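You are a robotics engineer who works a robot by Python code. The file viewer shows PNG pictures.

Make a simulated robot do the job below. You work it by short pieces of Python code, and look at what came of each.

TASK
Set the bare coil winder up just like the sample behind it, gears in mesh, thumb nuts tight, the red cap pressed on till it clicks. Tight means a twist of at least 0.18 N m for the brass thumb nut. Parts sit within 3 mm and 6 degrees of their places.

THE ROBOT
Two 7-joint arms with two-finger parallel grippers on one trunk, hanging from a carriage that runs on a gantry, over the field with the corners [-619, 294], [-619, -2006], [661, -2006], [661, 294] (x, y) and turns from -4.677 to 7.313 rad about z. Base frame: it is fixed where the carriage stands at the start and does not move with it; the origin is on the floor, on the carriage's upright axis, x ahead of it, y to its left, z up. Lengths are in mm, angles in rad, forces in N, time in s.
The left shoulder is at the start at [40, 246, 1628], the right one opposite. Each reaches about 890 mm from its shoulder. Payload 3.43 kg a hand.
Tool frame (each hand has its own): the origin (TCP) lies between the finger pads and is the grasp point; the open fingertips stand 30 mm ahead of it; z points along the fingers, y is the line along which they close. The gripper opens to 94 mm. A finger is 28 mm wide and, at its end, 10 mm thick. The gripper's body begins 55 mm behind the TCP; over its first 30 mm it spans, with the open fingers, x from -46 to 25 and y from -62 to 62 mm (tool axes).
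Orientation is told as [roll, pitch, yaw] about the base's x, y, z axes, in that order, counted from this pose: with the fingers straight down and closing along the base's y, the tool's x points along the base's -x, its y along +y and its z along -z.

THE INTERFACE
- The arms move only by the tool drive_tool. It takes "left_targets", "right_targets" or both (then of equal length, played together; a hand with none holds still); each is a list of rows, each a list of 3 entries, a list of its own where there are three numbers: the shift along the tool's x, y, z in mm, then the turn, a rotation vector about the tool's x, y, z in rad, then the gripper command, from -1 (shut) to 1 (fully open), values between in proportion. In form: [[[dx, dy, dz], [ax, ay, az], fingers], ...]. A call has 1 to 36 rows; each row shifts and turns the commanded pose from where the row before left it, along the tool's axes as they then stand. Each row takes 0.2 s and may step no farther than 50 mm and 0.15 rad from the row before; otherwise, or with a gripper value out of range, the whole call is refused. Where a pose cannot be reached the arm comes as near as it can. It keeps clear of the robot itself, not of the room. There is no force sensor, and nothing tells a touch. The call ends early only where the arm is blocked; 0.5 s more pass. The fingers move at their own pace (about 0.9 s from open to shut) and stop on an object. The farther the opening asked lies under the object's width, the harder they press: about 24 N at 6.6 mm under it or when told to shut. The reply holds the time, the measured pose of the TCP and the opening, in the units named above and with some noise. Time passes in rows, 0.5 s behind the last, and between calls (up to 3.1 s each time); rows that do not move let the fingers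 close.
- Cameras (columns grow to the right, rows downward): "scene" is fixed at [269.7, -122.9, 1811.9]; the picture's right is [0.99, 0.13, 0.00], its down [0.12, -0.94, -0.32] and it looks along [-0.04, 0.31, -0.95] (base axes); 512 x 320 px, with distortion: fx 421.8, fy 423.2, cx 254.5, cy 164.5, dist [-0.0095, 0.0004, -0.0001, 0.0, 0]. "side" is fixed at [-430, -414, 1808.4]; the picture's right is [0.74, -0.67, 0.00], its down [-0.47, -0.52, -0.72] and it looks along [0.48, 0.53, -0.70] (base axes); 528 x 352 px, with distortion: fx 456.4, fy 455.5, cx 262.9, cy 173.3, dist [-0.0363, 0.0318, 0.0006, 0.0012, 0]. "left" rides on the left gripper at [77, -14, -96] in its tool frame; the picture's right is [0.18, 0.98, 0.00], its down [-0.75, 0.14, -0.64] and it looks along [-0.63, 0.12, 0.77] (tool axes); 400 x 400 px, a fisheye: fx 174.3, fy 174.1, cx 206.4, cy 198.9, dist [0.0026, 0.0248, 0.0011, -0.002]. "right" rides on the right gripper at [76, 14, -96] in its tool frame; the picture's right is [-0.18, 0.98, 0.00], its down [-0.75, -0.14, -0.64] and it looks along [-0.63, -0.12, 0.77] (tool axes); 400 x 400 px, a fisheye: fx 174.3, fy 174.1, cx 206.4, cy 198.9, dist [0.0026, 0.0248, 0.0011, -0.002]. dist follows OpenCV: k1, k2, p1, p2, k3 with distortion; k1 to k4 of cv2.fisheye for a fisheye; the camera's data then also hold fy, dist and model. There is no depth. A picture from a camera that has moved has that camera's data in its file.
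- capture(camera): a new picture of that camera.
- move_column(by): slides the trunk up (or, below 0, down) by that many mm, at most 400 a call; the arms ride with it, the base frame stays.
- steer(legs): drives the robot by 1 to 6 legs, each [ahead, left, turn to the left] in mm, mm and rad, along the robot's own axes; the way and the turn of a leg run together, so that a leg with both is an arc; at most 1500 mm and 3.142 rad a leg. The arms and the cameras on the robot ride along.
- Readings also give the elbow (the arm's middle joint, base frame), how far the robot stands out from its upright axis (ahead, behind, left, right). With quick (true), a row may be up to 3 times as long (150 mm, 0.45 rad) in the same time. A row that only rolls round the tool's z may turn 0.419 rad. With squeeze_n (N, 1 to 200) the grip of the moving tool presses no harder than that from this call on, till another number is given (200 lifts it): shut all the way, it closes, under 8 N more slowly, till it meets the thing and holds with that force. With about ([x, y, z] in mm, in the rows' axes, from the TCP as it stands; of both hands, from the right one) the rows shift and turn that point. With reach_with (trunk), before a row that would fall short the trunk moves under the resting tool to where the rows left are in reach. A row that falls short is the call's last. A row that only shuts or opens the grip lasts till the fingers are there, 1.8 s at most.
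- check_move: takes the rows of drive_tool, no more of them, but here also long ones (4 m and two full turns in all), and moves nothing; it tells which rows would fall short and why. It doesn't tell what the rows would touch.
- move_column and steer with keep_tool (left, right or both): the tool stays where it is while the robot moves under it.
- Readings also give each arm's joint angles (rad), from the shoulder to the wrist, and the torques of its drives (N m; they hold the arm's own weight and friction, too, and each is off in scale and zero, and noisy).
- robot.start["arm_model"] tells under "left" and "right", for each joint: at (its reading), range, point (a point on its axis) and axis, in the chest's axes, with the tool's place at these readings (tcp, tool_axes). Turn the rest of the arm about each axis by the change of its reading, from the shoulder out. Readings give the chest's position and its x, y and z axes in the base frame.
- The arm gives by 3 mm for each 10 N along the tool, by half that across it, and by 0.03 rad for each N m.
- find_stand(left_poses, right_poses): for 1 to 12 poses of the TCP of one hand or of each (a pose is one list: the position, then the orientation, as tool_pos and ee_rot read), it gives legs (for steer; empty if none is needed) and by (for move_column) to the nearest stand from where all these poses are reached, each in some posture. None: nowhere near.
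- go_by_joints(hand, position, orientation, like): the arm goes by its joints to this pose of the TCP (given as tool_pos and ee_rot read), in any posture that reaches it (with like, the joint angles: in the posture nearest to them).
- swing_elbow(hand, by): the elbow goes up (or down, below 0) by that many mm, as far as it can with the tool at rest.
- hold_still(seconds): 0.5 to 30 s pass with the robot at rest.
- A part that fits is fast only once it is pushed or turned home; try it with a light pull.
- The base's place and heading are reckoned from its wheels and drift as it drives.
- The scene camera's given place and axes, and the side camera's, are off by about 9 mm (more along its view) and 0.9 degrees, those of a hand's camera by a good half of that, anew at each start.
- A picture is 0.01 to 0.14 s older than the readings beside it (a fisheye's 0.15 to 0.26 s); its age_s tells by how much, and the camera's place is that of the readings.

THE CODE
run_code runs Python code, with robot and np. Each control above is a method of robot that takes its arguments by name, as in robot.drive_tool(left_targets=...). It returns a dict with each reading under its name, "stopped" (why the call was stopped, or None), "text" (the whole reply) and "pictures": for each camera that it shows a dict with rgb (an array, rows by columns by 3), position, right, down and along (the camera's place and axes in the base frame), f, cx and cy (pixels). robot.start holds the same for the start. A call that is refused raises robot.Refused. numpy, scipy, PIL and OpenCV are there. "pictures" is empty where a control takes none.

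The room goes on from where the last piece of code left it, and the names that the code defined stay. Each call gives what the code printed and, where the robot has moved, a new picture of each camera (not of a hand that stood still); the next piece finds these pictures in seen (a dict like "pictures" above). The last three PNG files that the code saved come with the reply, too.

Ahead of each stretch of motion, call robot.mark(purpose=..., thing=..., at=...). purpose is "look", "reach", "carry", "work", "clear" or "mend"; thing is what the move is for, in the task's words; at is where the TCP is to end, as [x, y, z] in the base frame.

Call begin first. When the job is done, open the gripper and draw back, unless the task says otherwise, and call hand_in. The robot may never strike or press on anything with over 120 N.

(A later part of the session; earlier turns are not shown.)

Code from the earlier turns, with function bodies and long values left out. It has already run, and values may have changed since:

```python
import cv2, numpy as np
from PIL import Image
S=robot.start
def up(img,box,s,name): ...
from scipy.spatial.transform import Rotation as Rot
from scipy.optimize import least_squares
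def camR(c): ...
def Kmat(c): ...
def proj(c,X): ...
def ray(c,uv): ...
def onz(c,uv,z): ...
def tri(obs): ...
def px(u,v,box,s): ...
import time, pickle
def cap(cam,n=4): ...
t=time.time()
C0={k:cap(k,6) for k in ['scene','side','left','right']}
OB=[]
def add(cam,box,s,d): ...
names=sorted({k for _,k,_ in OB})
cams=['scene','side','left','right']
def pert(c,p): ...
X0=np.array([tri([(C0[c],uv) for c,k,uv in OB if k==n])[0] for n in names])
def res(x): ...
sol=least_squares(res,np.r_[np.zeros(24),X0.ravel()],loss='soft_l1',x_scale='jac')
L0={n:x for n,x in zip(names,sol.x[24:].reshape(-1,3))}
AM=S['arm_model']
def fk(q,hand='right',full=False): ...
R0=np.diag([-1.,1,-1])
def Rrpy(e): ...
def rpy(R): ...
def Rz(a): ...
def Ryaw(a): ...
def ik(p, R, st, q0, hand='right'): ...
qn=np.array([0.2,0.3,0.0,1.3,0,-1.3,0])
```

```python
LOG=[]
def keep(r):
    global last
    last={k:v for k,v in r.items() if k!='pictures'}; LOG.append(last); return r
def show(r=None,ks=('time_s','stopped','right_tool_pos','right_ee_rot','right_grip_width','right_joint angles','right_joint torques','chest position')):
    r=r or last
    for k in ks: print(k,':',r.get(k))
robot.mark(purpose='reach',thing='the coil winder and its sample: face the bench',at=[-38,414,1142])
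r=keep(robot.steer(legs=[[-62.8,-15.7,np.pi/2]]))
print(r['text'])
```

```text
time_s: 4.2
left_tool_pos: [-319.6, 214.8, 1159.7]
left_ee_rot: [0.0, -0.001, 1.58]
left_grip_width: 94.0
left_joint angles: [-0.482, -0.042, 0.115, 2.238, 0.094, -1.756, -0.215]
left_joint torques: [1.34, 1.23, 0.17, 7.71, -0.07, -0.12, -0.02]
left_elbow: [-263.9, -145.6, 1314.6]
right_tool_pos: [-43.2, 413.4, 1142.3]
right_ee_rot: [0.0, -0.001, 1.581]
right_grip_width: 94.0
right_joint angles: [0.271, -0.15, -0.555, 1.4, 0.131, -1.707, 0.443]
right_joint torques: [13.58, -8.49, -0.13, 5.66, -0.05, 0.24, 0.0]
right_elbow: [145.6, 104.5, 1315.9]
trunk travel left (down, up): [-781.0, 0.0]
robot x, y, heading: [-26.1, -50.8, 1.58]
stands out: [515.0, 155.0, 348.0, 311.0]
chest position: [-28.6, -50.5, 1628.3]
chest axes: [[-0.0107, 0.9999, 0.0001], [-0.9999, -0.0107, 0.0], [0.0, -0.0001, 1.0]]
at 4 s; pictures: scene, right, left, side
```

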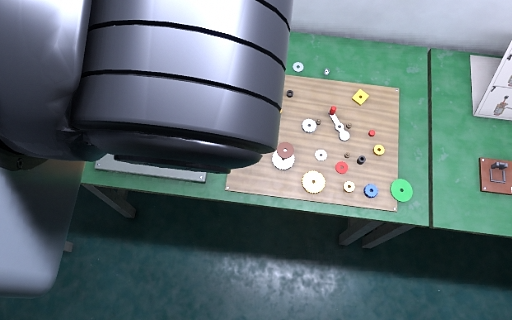

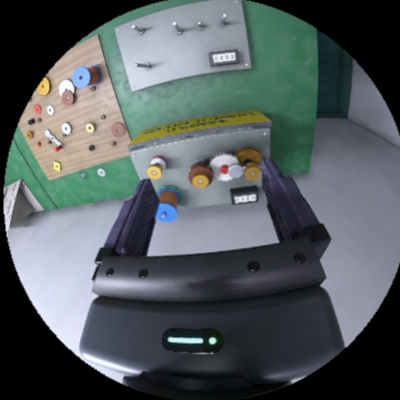

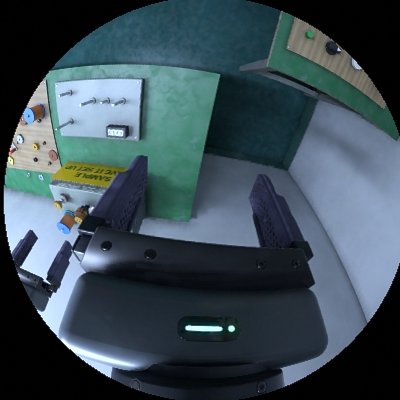

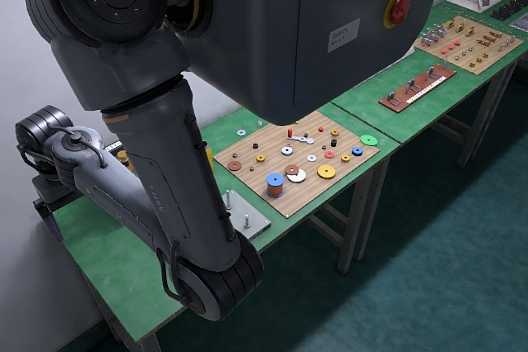

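```python
V=[]  # right-camera views
def view(n=4,tag=''):
    c=cap('right',n); c['tool']=np.array(last['right_tool_pos']); c['rot']=np.array(last['right_ee_rot']); c['q']=np.array(last['right_joint angles']); c['w']=last['right_grip_width']; c['tag']=tag
    V.append(c); return c
def rect(c,target,fov_mm,size=900,upv=(0,0,1),name=None,gain=1.,gamma=1.):
    # virtual pinhole looking at target
    t=np.array(target,float); d=t-c['position']; D=np.linalg.norm(d); d/=D
    r=np.cross(d,upv); r/=np.linalg.norm(r); dn=np.cross(d,r)
    W,H=(size,size) if np.isscalar(size) else size
    s=fov_mm/W; u,v=np.meshgrid((np.arange(W)-W/2+.5)*s,(np.arange(H)-H/2+.5)*s)
    X=t+u[...,None]*r+v[...,None]*dn
    uv=proj(c,X.reshape(-1,3)).reshape(H,W,2).astype(np.float32)
    im=cv2.remap(c.get('f32',c['rgb']).astype(np.float32),uv[...,0],uv[...,1],cv2.INTER_CUBIC)
    im=(np.clip(im*gain/255,0,1)**gamma*255).astype(np.uint8)
    if name: Image.fromarray(im).save(name)
    return im,uv
c=view(6,'after turn')
rect(c,(-10,495,965),300,(1200,800),name='a.png')
rect(c,(-10,235,840),330,(1200,800),upv=(0,1,0),name='b.png')
im=cv2.resize(c['rgb'],None,fx=3,fy=3,interpolation=cv2.INTER_CUBIC)
for n,X in L0.items():
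    u=proj(c,X)[0]*3+1; cv2.circle(im,(int(u[0]),int(u[1])),3,(255,0,255),-1)
Image.fromarray(im[:800]).save('c.png')
print(c['position'],camR(c))
```

```text
[ -57.2  337.2 1238.7] [[-0.98  0.17 -0.  ]
 [ 0.13  0.75  0.64]
 [ 0.11  0.63 -0.77]]
at 4 s; pictures: a.png, b.png, c.png
```

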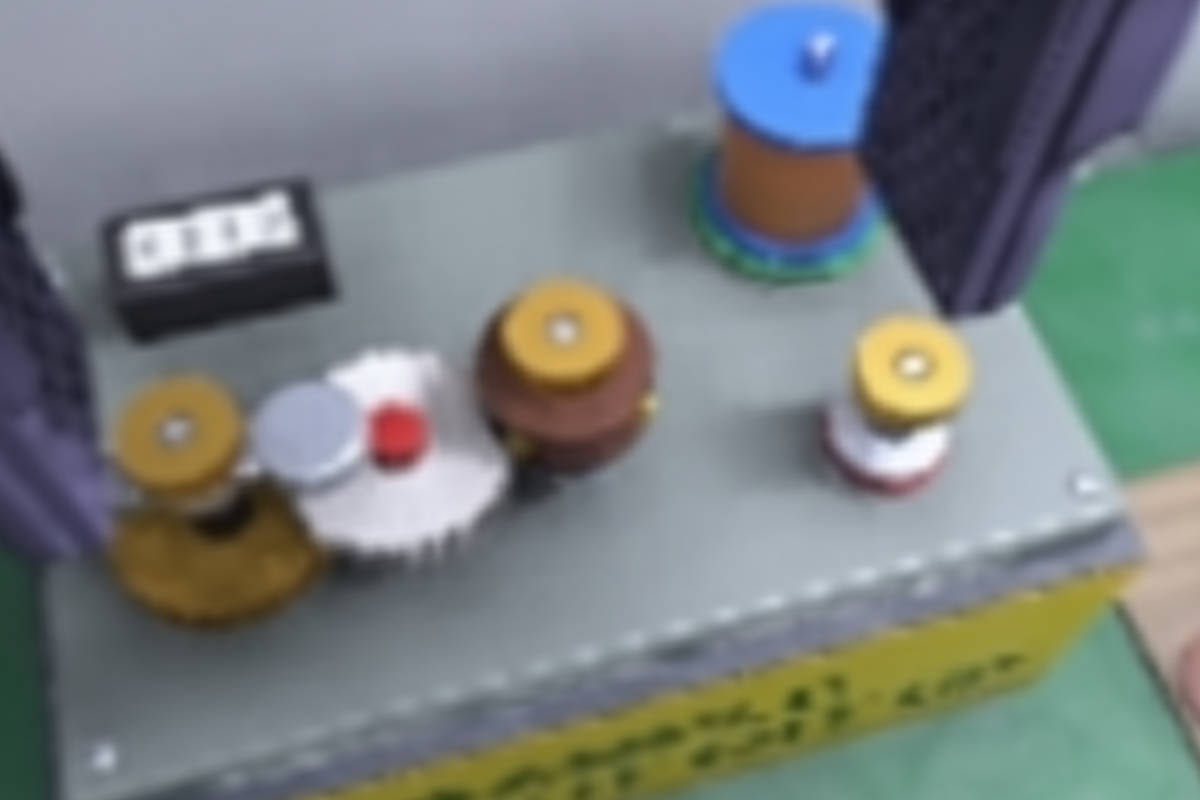

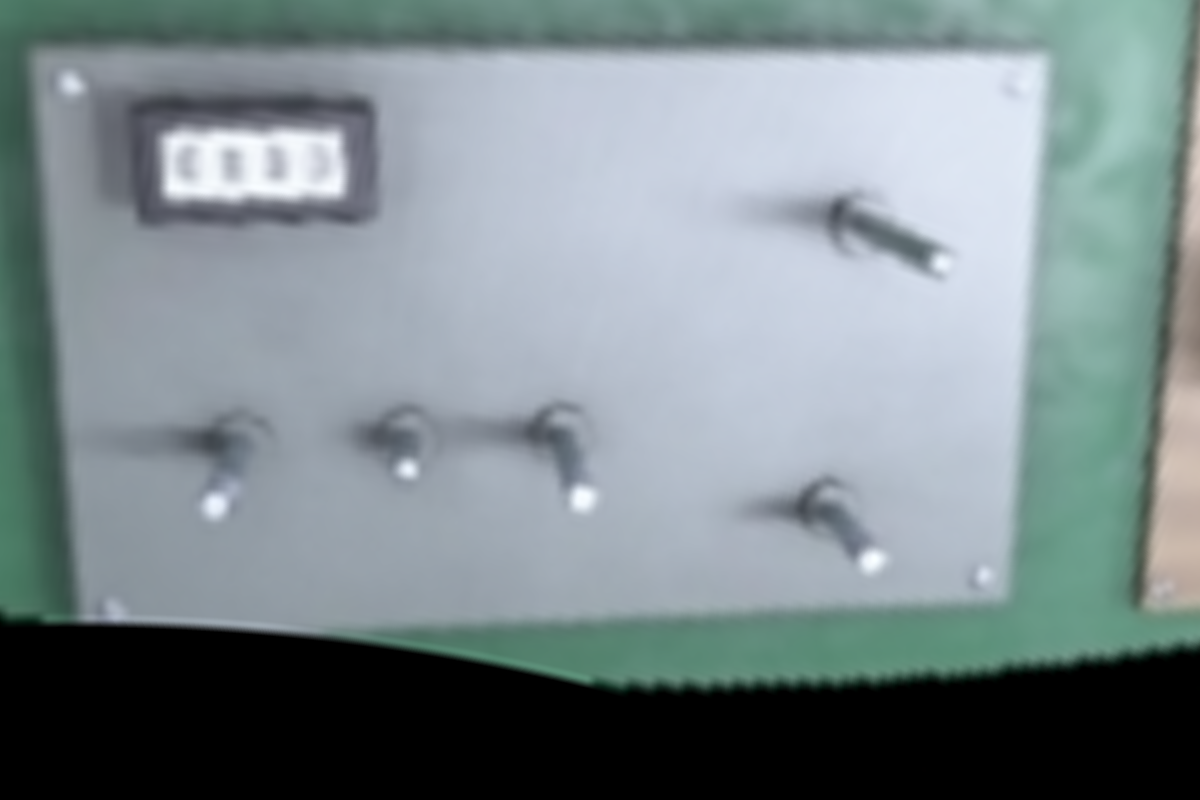

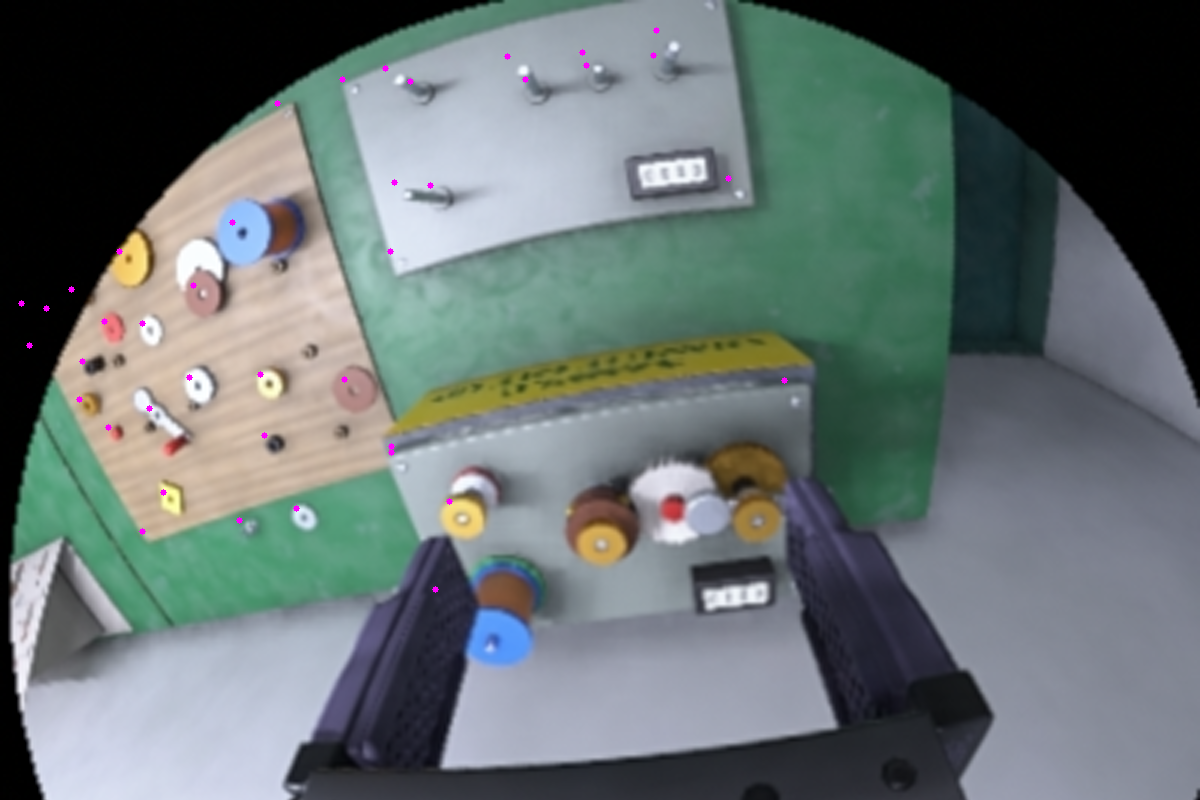

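```python
from scipy.spatial.transform import Slerp
CMD={'p':np.array(last['right_tool_pos'],float),'R':Rrpy(last['right_ee_rot']),'g':1.0}
def gw(w): return float(np.clip(w/47.-1,-1,1))
def rows_from(poses,cmd=None):
    cmd=cmd or CMD; p,R=cmd['p'].copy(),cmd['R'].copy(); rows=[]
    for p2,R2,g in poses:
        rows.append([[float(a) for a in R.T@(np.array(p2)-p)],[float(a) for a in Rot.from_matrix(R.T@R2).as_rotvec()],float(g)])
        p,R=np.array(p2,float),R2
    return rows
def run(poses,**kw):
    assert len(poses)<=36,len(poses)
    rows=rows_from(poses)
    r=keep(robot.drive_tool(right_targets=rows,**kw))
    CMD['p'],CMD['R'],CMD['g']=np.array(poses[-1][0],float),poses[-1][1],poses[-1][2]
    e=np.array(r['right_tool_pos'])-CMD['p']; er=Rot.from_matrix(Rrpy(r['right_ee_rot'])@CMD['R'].T).as_rotvec()
    print('t',r['time_s'],'stop',r['stopped'],'pos',r['right_tool_pos'],'err',e,'rot err(mrad)',er*1000,'w',r['right_grip_width'],'q7',r['right_joint angles'][6],'tq',r['right_joint torques'])
    return r
def ease(n):
    t=np.arange(1,n+1)/n; return 0.5*(3*t**2-2*t**3)+0.5*(0.5-0.5*np.cos(np.pi*t))
def line(p1,R1,n,g=None,start=None):
    p0,Ra,g0=start or (CMD['p'],CMD['R'],CMD['g']); g=g0 if g is None else g
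    rv=Rot.from_matrix(R1@Ra.T).as_rotvec()
    return [(p0+(np.array(p1)-p0)*s,Rot.from_rotvec(rv*s).as_matrix()@Ra,g) for s in ease(n)]
Rlook=Rot.from_rotvec([np.radians(72),0,0]).as_matrix()@Ryaw(np.pi/2)
print(Rlook)
ps=line([-6,460,1035],Rlook,14)
print(robot.check_move(right_targets=rows_from(ps))['text'])
```

```text
[[-0.   -1.    0.  ]
 [-0.31  0.    0.95]
 [-0.95  0.   -0.31]]
every row is in reach
at 4 s; pictures: scene, side
```

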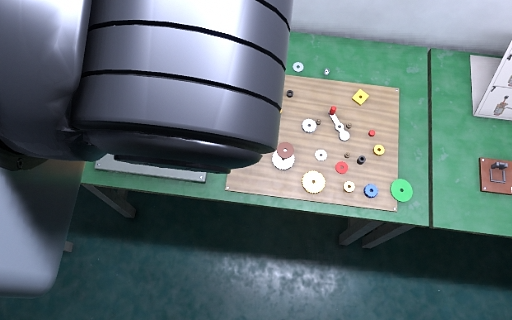

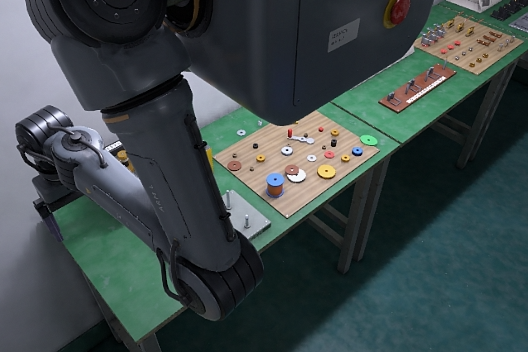

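```python
robot.mark(purpose='look',thing='the sample: order of the parts on its posts',at=[-6,460,1035])
r=run(ps)
c=view(8,'sample low')
print(c['position'])
rect(c,(-75,497,960),170,(1300,800),name='a.png',gamma=.7)
rect(c,(-22,497,958),90,(1000,900),name='b.png',gamma=.7)
rect(c,(58,473,958),110,(1100,900),name='c.png',gamma=.7)
```

```text
t 7.4 stop None pos [-5.2, 460.1, 1035.4] err [0.8 0.1 0.4] rot err(mrad) [ 0.38 -2.78  4.64] w 94.0 q7 0.88 tq [11.57, -5.44, 1.4, 2.81, 2.27, 0.83, 0.0]
[-19.9 344.  991.5]
at 7 s; pictures: scene, right, side, a.png, b.png, c.png
```

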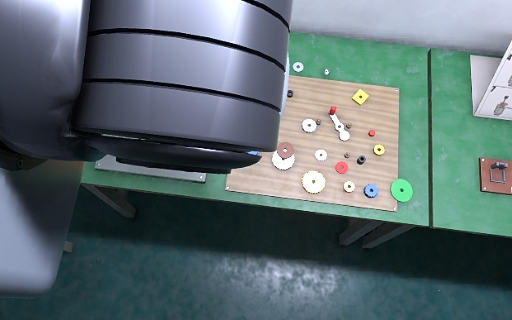

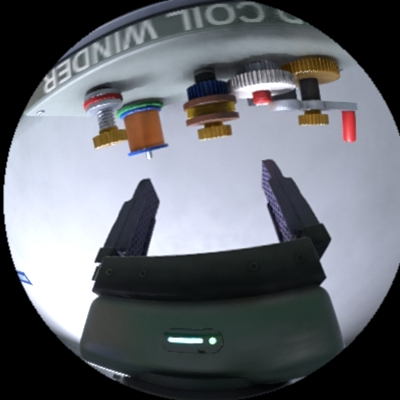

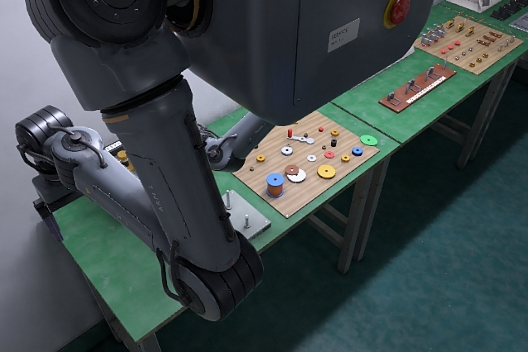

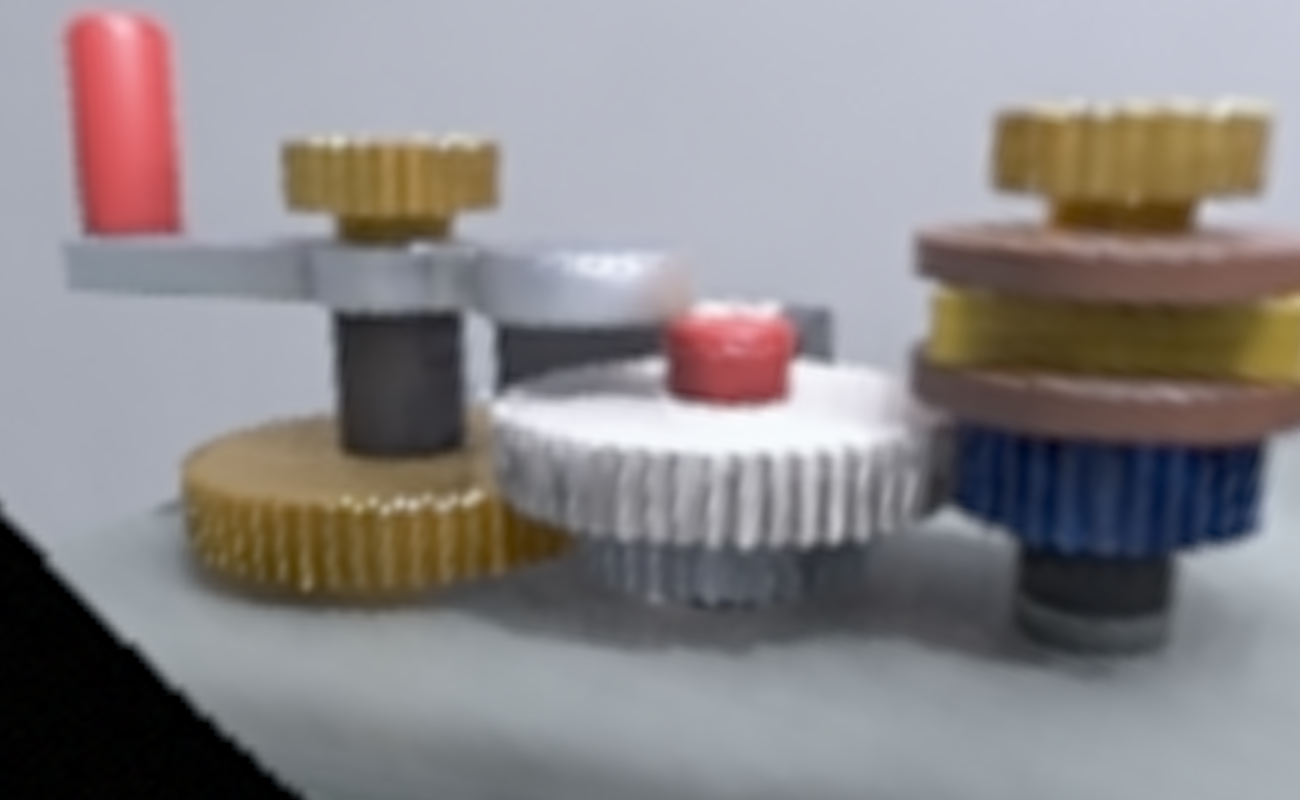

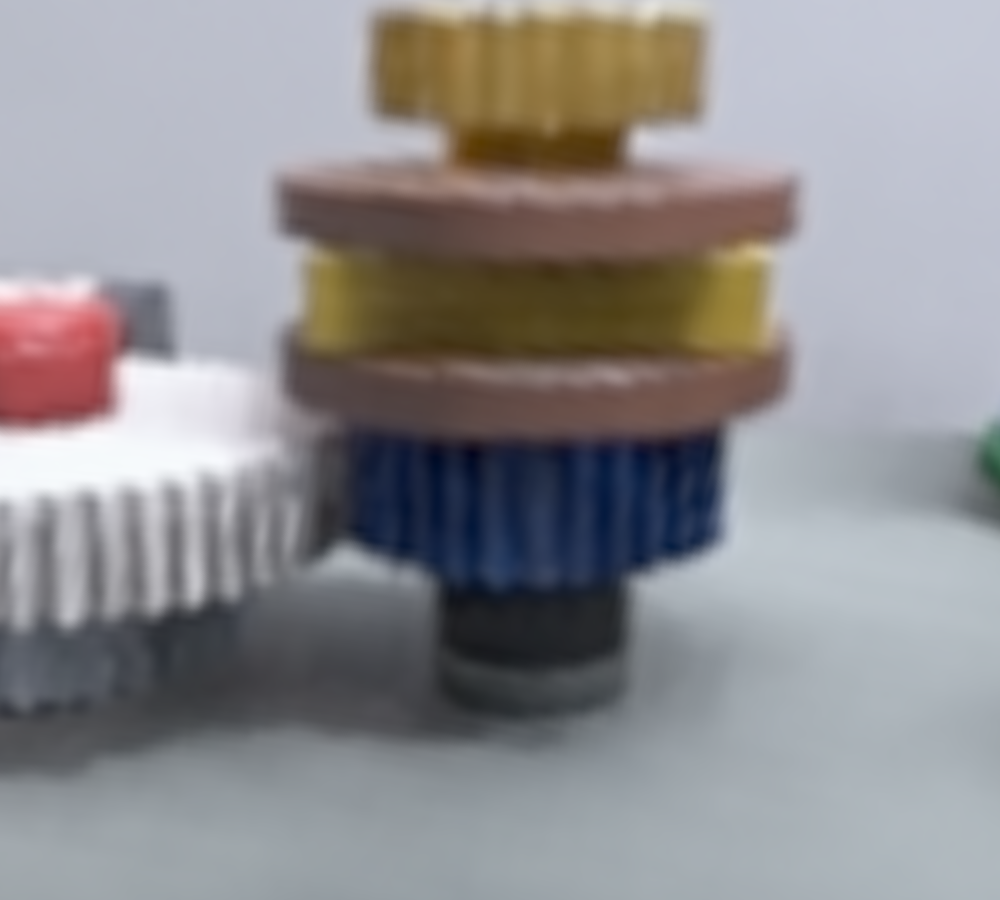

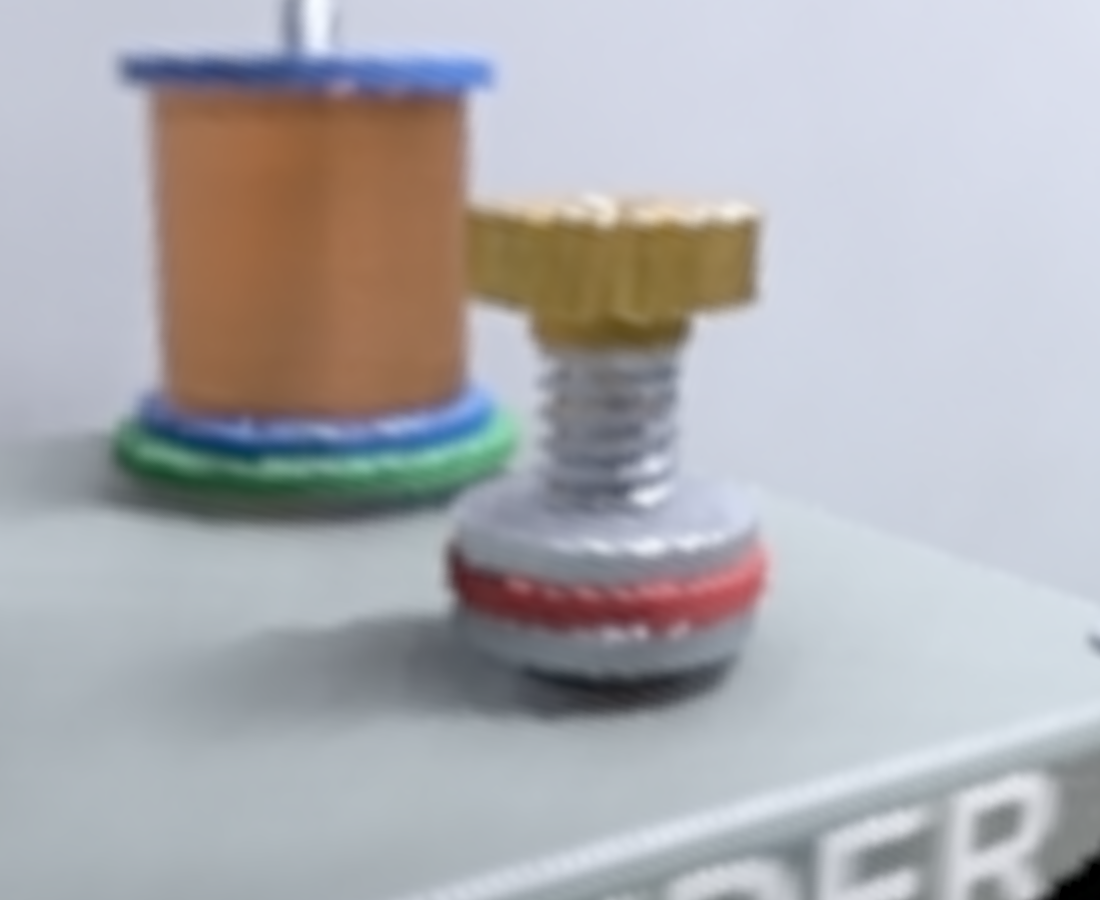

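```python
for c in V:
    Rt=Rrpy(c['rot']); print(Rt.T@(c['position']-c['tool']), (camR(c)@Rt).round(4).tolist())
OB2=[]
def add2(i,box,s,d):
    for k,v in d.items(): OB2.append((i,k,px(*v,box,s)))
add2(0,(0,0),3,dict(wFR=(354,89),wFL=(711,5),wBL=(739,194),wBR=(404,259),sFL=(287,112),mFR=(402,467),mFL=(795,401),At=(674,47),Bt=(598,69),Ct=(523,70),Et=(400,79),Dt=(409,195),spool=(242,232),brownB=(203,293),brass=(129,259),red=(113,328),w1=(150,329),steel=(197,385),nut1=(269,383),brownA=(354,388),spS=(275,442),ysq=(170,497),w2=(303,517),mE=(462,519)))
def f(x):
    c=pert(V[0],x)
    return np.concatenate([proj(c,L0[k])[0]-uv for i,k,uv in OB2])
s=least_squares(f,np.zeros(6),loss='soft_l1',f_scale=.5,x_scale=[1,1,1,.003,.003,.003]); print(s.x[:3],np.degrees(s.x[3:]))
for (i,k,uv),e in zip(OB2,s.fun.reshape(-1,2)): print(k,e,end='; ')
print()
rr=res(sol.x); j=0
for c in cams:
    for cc,k,uv in OB:
        if cc==c:
            if np.abs(rr[j:j+2]).max()>2.5: print(c,k,rr[j:j+2]*.3)
            j+=2
im=cv2.resize(V[1]['rgb'][:200],None,fx=4,fy=4,interpolation=cv2.INTER_CUBIC); Image.fromarray(im).save('a.png')
```

```text
[ 75.96  14.78 -96.48] [[-0.1838, 0.983, 0.0006], [-0.7537, -0.1406, -0.6418], [-0.6309, -0.1185, 0.7667]]
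[ 77.53  15.36 -96.83] [[-0.1842, 0.9829, -0.0011], [-0.7532, -0.1419, -0.6424], [-0.6315, -0.1174, 0.7664]]
[  4.98 -10.91  -2.23] [-0.29 -0.24  0.37]
wFR [ 0.31 -0.08]; wFL [ 0.15 -0.31]; wBL [0.57 0.28]; wBR [-0.89  1.22]; sFL [ 0.42 -0.33]; mFR [ 0.29 -0.22]; mFL [ 0.06 -0.03]; At [-0.5   0.12]; Bt [-0.31 -0.58]; Ct [0.09 0.25]; Et [-0.24  0.3 ]; Dt [-0.19  0.18]; spool [ 0.22 -0.02]; brownB [-0.16 -0.18]; brass [-0.3  -0.57]; red [-0.32 -0.43]; w1 [0.16 0.09]; steel [ 0.18 -0.11]; nut1 [0.27 0.07]; brownA [-0.18  0.41]; spS [-0.8   0.59]; ysq [0.14 0.26]; w2 [ 0.36 -0.04]; mE [ 0.08 -0.38]; 
side mBR [-0.8  -2.18]
left spL [0.07 1.09]
left mBR [-10.79  -0.03]
at 7 s; pictures: a.png
```

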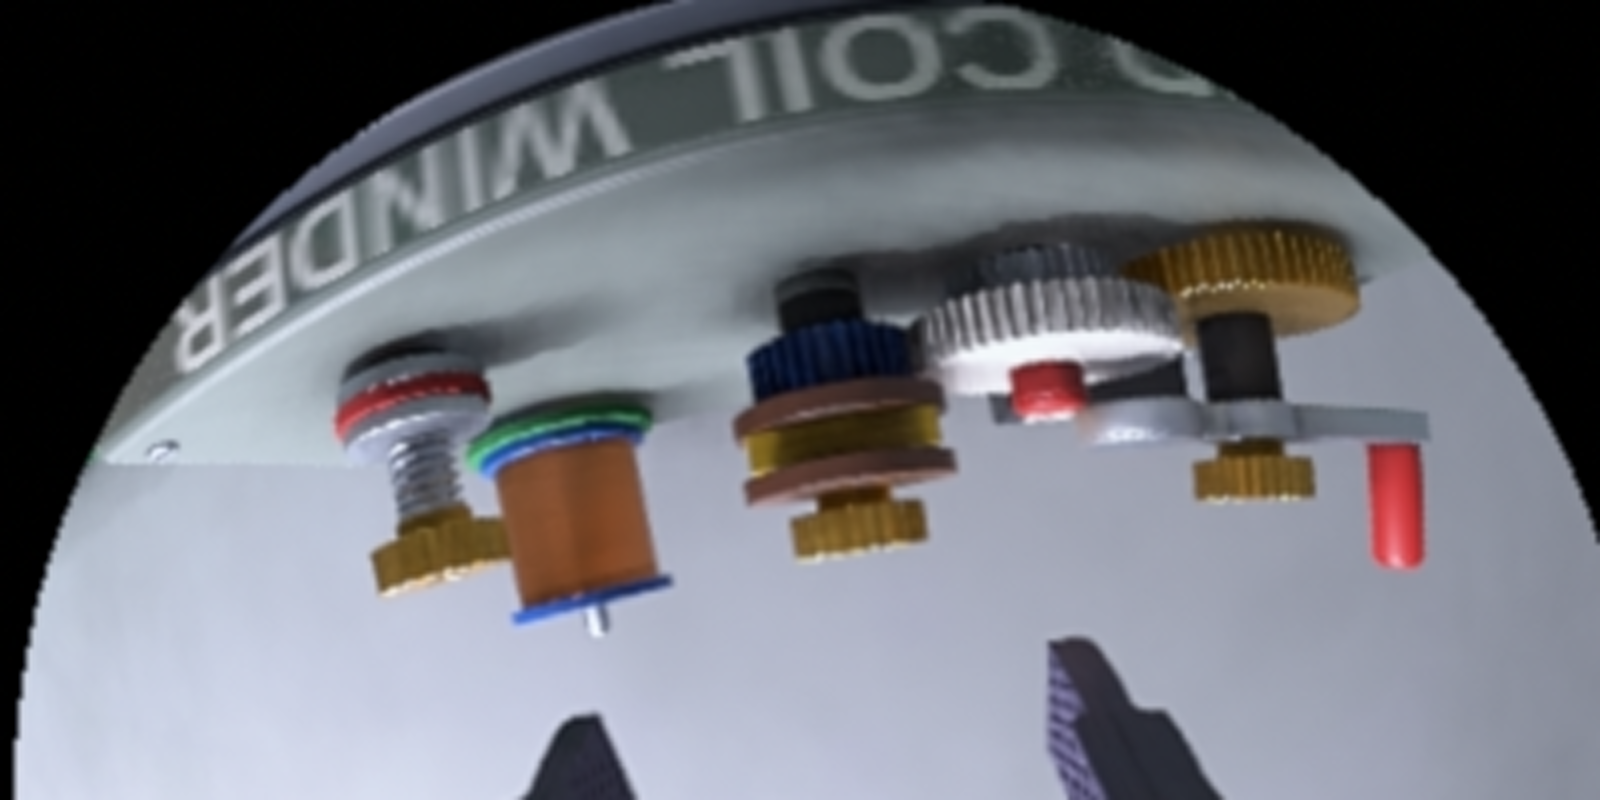

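```python
def o2n(X):
    X=np.array(X,float); a=-0.0026; d=X-[-52,326,0]
    return Rz(a)@d+[-57,337,0]
L={k:o2n(v) for k,v in L0.items()}
for st in [(-28,-50,1.58,1398)]:
    for n,p in dict(A=(-107,220,855),Aup=(-107,220,950),D=(67,280,860),Dup=(67,280,980),green=(606,204,835),ysq=(492,446,837),w2=(320,522,833),spring=(397,510,833),spool=(216,247,950),brass=(386,196,950)).items():
        q,e=ik(p,Ryaw(np.pi),st,np.array([0.2,0.3,0.0,1.3,0,-1.3,-1.5])); print('  ',n,q,round(e,1))
print(L['brass'])
def spline(wps,vmax=42.,wmax=0.125,blend=25.,nmin=3,start=None,acc=16.):
    """wps: list of (p,R,g). Smooth path through waypoints with rounded corners, timed with gentle ramps."""
    from scipy.ndimage import gaussian_filter1d
    st=start or (CMD['p'],CMD['R'],CMD['g']); W=[st]+list(wps)
    Pp=np.array([np.array(w[0],float) for w in W]); Rs=Rot.from_matrix([w[1] for w in W])
    ang=np.array([np.linalg.norm((Rs[i+1]*Rs[i].inv()).as_rotvec()) for i in range(len(W)-1)])
    dl=np.maximum(np.maximum(np.linalg.norm(np.diff(Pp,axis=0),axis=1),ang*vmax/wmax),1e-3)
    s=np.r_[0,np.cumsum(dl)]; N=int(s[-1]/.25)+2; ss=np.linspace(0,s[-1],N); ds=ss[1]
    Q=np.c_[[np.interp(ss,s,Pp[:,k]) for k in range(3)]].T
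    if len(W)>2 and blend>0:
        m=N-1; E=np.r_[2*Q[0]-Q[m:0:-1],Q,2*Q[-1]-Q[-2::-1]]
        Q=gaussian_filter1d(E,blend/2.5/ds,axis=0,mode='nearest')[m:m+N]
    sl=Slerp(s,Rs); Ltot=s[-1]
    n=nmin
    while True:
        v=np.minimum(vmax,np.minimum((np.arange(n)+.6)*acc,(n-np.arange(n)-.4)*acc))
        if v.sum()>=Ltot: break
        n+=1
    u=np.minimum(np.cumsum(v)/v.sum()*Ltot,Ltot); out=[]
    for x in u:
        i=min(np.searchsorted(s,x-1e-9),len(W)-1); i=max(i,1)
        out.append((np.array([np.interp(x,ss,Q[:,k]) for k in range(3)]),sl(x).as_matrix(),W[i][2]))
    out[-1]=(Pp[-1],W[-1][1],W[-1][2])
    return out
Rg=Ryaw(np.pi)
mid=Slerp([0,1],Rot.from_matrix([CMD['R'],Rg]))(.3).as_matrix()
ps=spline([([90,380,1085],mid,gw(80)),([386.3,195.6,1112],Rg,gw(80))],blend=60)
print(len(ps)); print(robot.check_move(right_targets=rows_from(ps))['text'])
for p,R,g in ps: print(p,(p+R@[0,0,30]),(p+R@[77,14,-96]))
```

```text
A [ 0.02 -0.01 -1.02  1.6   0.29 -1.62 -0.84] 0.0
   Aup [ 0.05 -0.01 -1.    1.84  0.13 -1.88 -0.69] 0.0
   D [-0.17  0.1  -0.5   1.83  0.13 -1.63 -1.18] 0.0
   Dup [-0.12  0.1  -0.5   2.12  0.07 -1.97 -1.12] 0.0
   green [ 0.05  0.18  1.15  1.35 -0.54 -1.53 -2.17] 0.0
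   ysq [ 0.38  0.28  0.5   0.96 -0.31 -1.42 -1.82] 0.0
   w2 [ 0.49  0.12  0.17  0.9  -0.14 -1.4  -1.63] 0.0
   spring [ 0.5   0.21  0.28  0.84 -0.2  -1.37 -1.71] 0.0
   spool [-0.39  0.04 -0.03  2.24  0.08 -1.84 -1.6 ] 0.0
   brass [-0.3  -0.21  0.64  2.22  0.05 -1.85 -2.28] 0.0
[386.28 195.64 819.1 ]
18
every row is in reach
[  -1.33  456.11 1037.43] [  -1.75  484.5  1027.75] [-12.46 340.16 995.33]
[  11.13  445.73 1043.92] [   9.62  473.68 1033.14] [   7.63  327.87 1005.98]
[  31.37  428.86 1054.46] [  28.25  455.89 1041.84] [  40.08  309.11 1024.02]
[  51.81  411.82 1065.11] [  47.27  437.69 1050.6 ] [  72.44  291.7  1043.05]
[  72.36  394.8  1075.61] [  66.62  419.25 1059.21] [ 104.34  275.84 1062.65]
[  94.69  377.82 1083.92] [  88.    400.67 1065.65] [ 137.26  261.56 1080.61]
[ 120.63  360.97 1087.74] [ 113.25  382.01 1067.67] [ 172.89  248.88 1094.5 ]
[ 147.62  344.14 1090.25] [ 139.83  363.23 1068.46] [ 208.52  237.65 1107.35]
[ 174.66  327.31 1092.71] [ 166.73  344.32 1069.31] [ 243.    227.76 1120.27]
[ 201.69  310.49 1095.18] [ 193.9   325.32 1070.29] [ 276.18  219.1  1133.13]
[ 228.73  293.66 1097.64] [ 221.35  306.25 1071.43] [ 307.98  211.56 1145.79]
[ 255.76  276.84 1100.1 ] [ 249.07  287.15 1072.74] [ 338.31  204.98 1158.1 ]
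[ 282.8   260.02 1102.57] [ 277.06  268.06 1074.24] [ 367.13  199.22 1169.9 ]
[ 309.83  243.19 1105.03] [ 305.29  249.   1075.95] [ 394.41  194.11 1181.05]
[ 336.87  226.37 1107.5 ] [ 333.75  230.02 1077.88] [ 420.15  189.47 1191.42]
[ 363.64  209.7  1109.94] [ 362.14  211.32 1080.02] [ 444.14  185.16 1200.82]
[ 380.12  199.45 1111.44] [ 379.7   199.88 1081.44] [ 458.17  182.57 1206.11]
[ 386.3  195.6 1112. ] [ 386.3  195.6 1082. ] [ 463.3  181.6 1208. ]
at 7 s; pictures: scene, side
```

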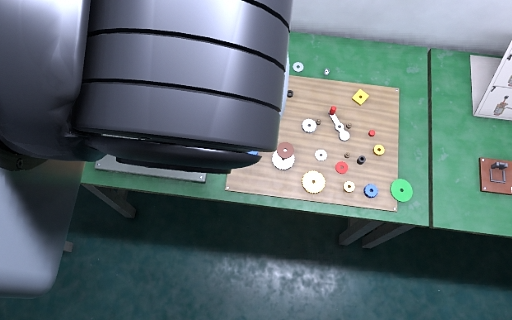

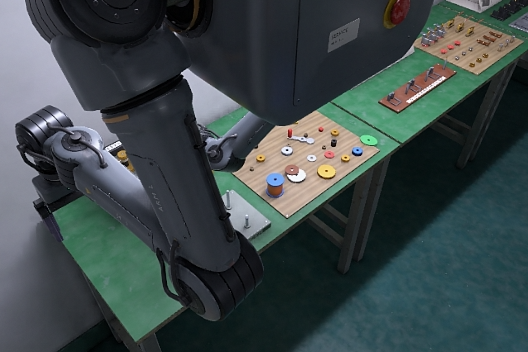

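```python
ps=spline([([90,380,1080],mid,gw(80)),([386.3,195.6,1097],Rg,gw(80))],blend=60)
robot.mark(purpose='reach',thing='brass gear',at=[386,196,882])
r=run(ps)
c=view(4,'high over brass')
r=keep(robot.move_column(by=-215)); CMD['p']=CMD['p']+[0,0,-215]
show()
c=view(6,'hover brass')
def top(c,ctr,z,half,s=0.2,name=None,gamma=1.,gain=1.,marks=None):
    hx,hy=(half,half) if np.isscalar(half) else half
    W,H=int(2*hx/s),int(2*hy/s)
    xs=ctr[0]+(np.arange(W)-W/2+.5)*s; ys=ctr[1]-(np.arange(H)-H/2+.5)*s
    X,Y=np.meshgrid(xs,ys); uv=proj(c,np.c_[X.ravel(),Y.ravel(),np.full(X.size,z)]).reshape(H,W,2).astype(np.float32)
    im=cv2.remap(c.get('f32',c['rgb']).astype(np.float32),uv[...,0],uv[...,1],cv2.INTER_CUBIC)
    im=np.ascontiguousarray((np.clip(im*gain/255,0,1)**gamma*255).astype(np.uint8))
    for m in (marks or []):
        u=int(round(((m[0]-ctr[0])/s+W/2-.5)*16)); v=int(round((-(m[1]-ctr[1])/s+H/2-.5)*16))
        cv2.circle(im,(u,v),int(m[2]/s*16),(255,0,255),1,cv2.LINE_AA,4)
    if name: Image.fromarray(im).save(name)
    return im
top(V[-2],(400,330),812,(240,210),.4,'a.png')
top(c,(386,196),819,(70,60),.125,'b.png');
```

```text
t 11.3 stop None pos [387.8, 195.5, 1098.0] err [ 1.5 -0.1  1. ] rot err(mrad) [-1.    3.   -2.59] w 79.9 q7 0.391 tq [8.45, 14.82, 4.72, 0.84, -0.16, 0.23, 0.09]
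time_s : 14.5
stopped : None
right_tool_pos : [386.4, 195.8, 883.1]
right_ee_rot : [0.001, -0.003, 3.139]
right_grip_width : 79.9
right_joint angles : [0.71, 1.403, -1.616, 1.967, -0.749, -0.426, 0.393]
right_joint torques : [7.75, 14.7, 4.33, 0.95, 0.12, 0.24, -0.02]
chest position : [-29.5, -49.8, 1412.5]
at 15 s; pictures: scene, right, left, side, a.png, b.png
```

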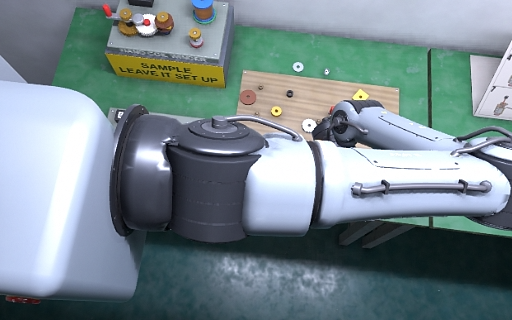

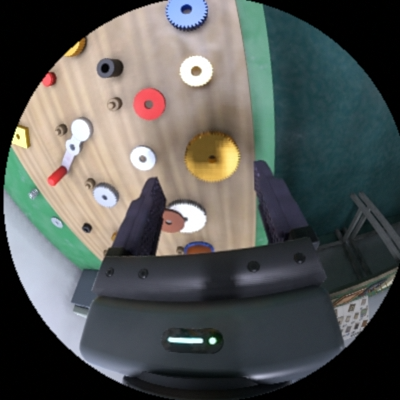

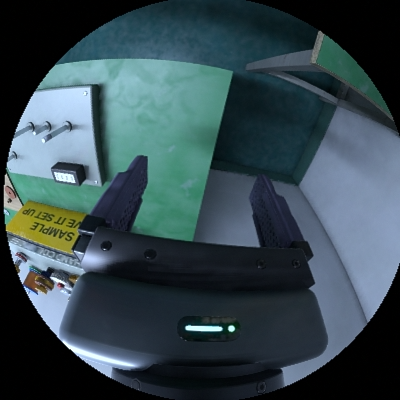

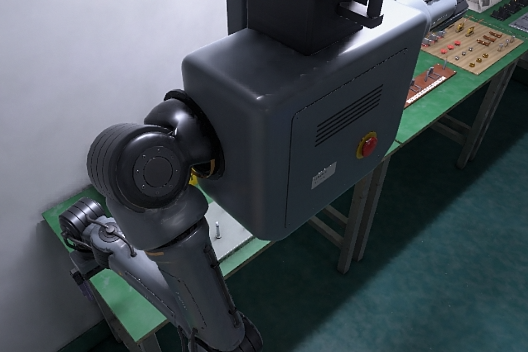

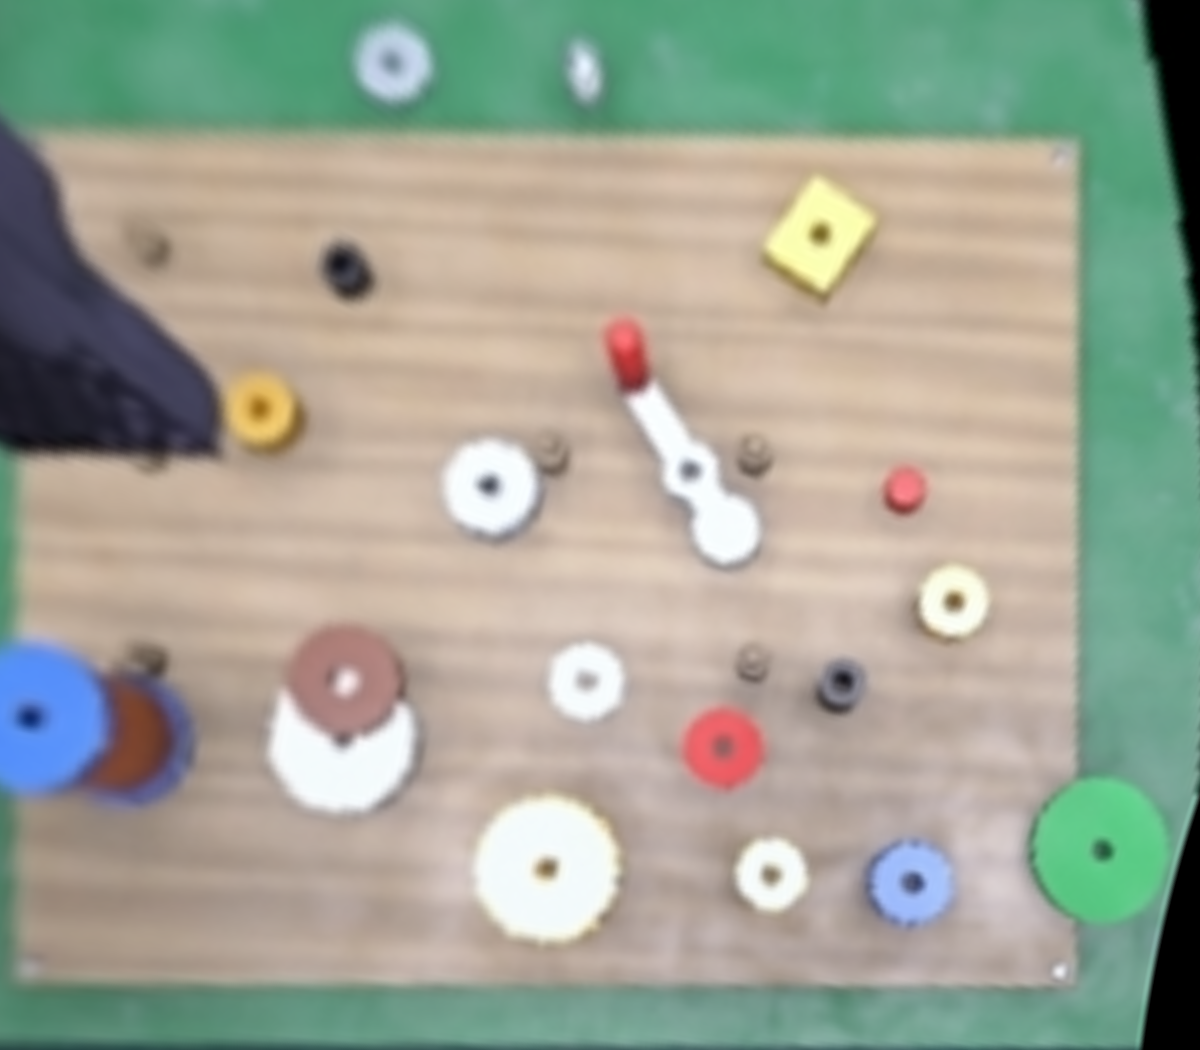

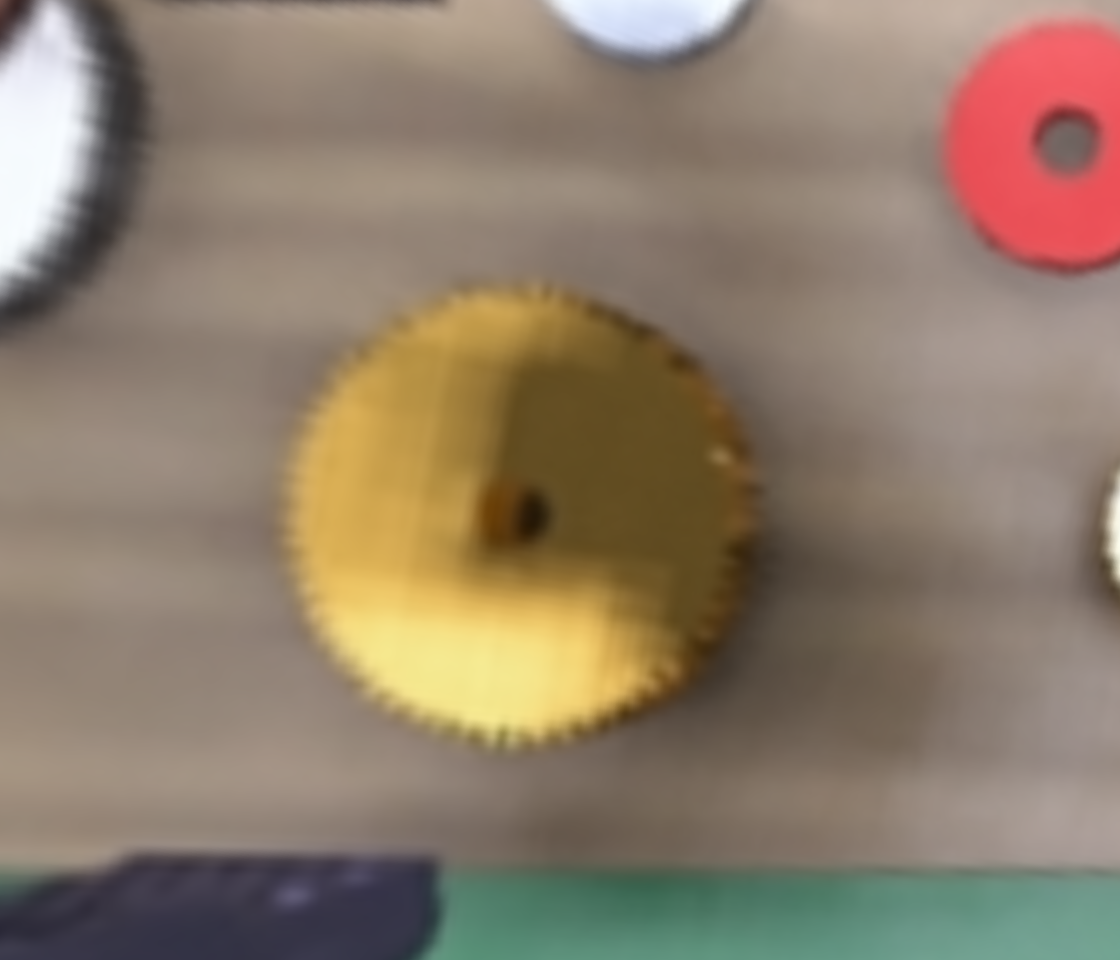

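```python
up(V[3]['rgb'],(20,0,240,220),6,'a.png')
rect(V[3],(462,274,810),70,(700,700),name='b.png')
up(V[2]['rgb'],(80,40,260,220),7,'c.png')
print(last['right_elbow'])
for c in V:
    Rt=Rrpy(c['rot']); print(Rt.T@(c['position']-c['tool']), (camR(c)@Rt).round(4).tolist())
```

```text
[544.1, 55.5, 1348.1]
[ 75.96  14.78 -96.48] [[-0.1838, 0.983, 0.0006], [-0.7537, -0.1406, -0.6418], [-0.6309, -0.1185, 0.7667]]
[ 77.53  15.36 -96.83] [[-0.1842, 0.9829, -0.0011], [-0.7532, -0.1419, -0.6424], [-0.6315, -0.1174, 0.7664]]
[ 74.35  12.8  -95.41] [[-0.1847, 0.9829, -0.0008], [-0.7521, -0.1419, -0.6436], [-0.6326, -0.1181, 0.7654]]
[ 75.04  13.5  -97.11] [[-0.1843, 0.9829, -0.0006], [-0.7532, -0.1415, -0.6424], [-0.6314, -0.118, 0.7664]]
at 15 s; pictures: a.png, b.png, c.png
```

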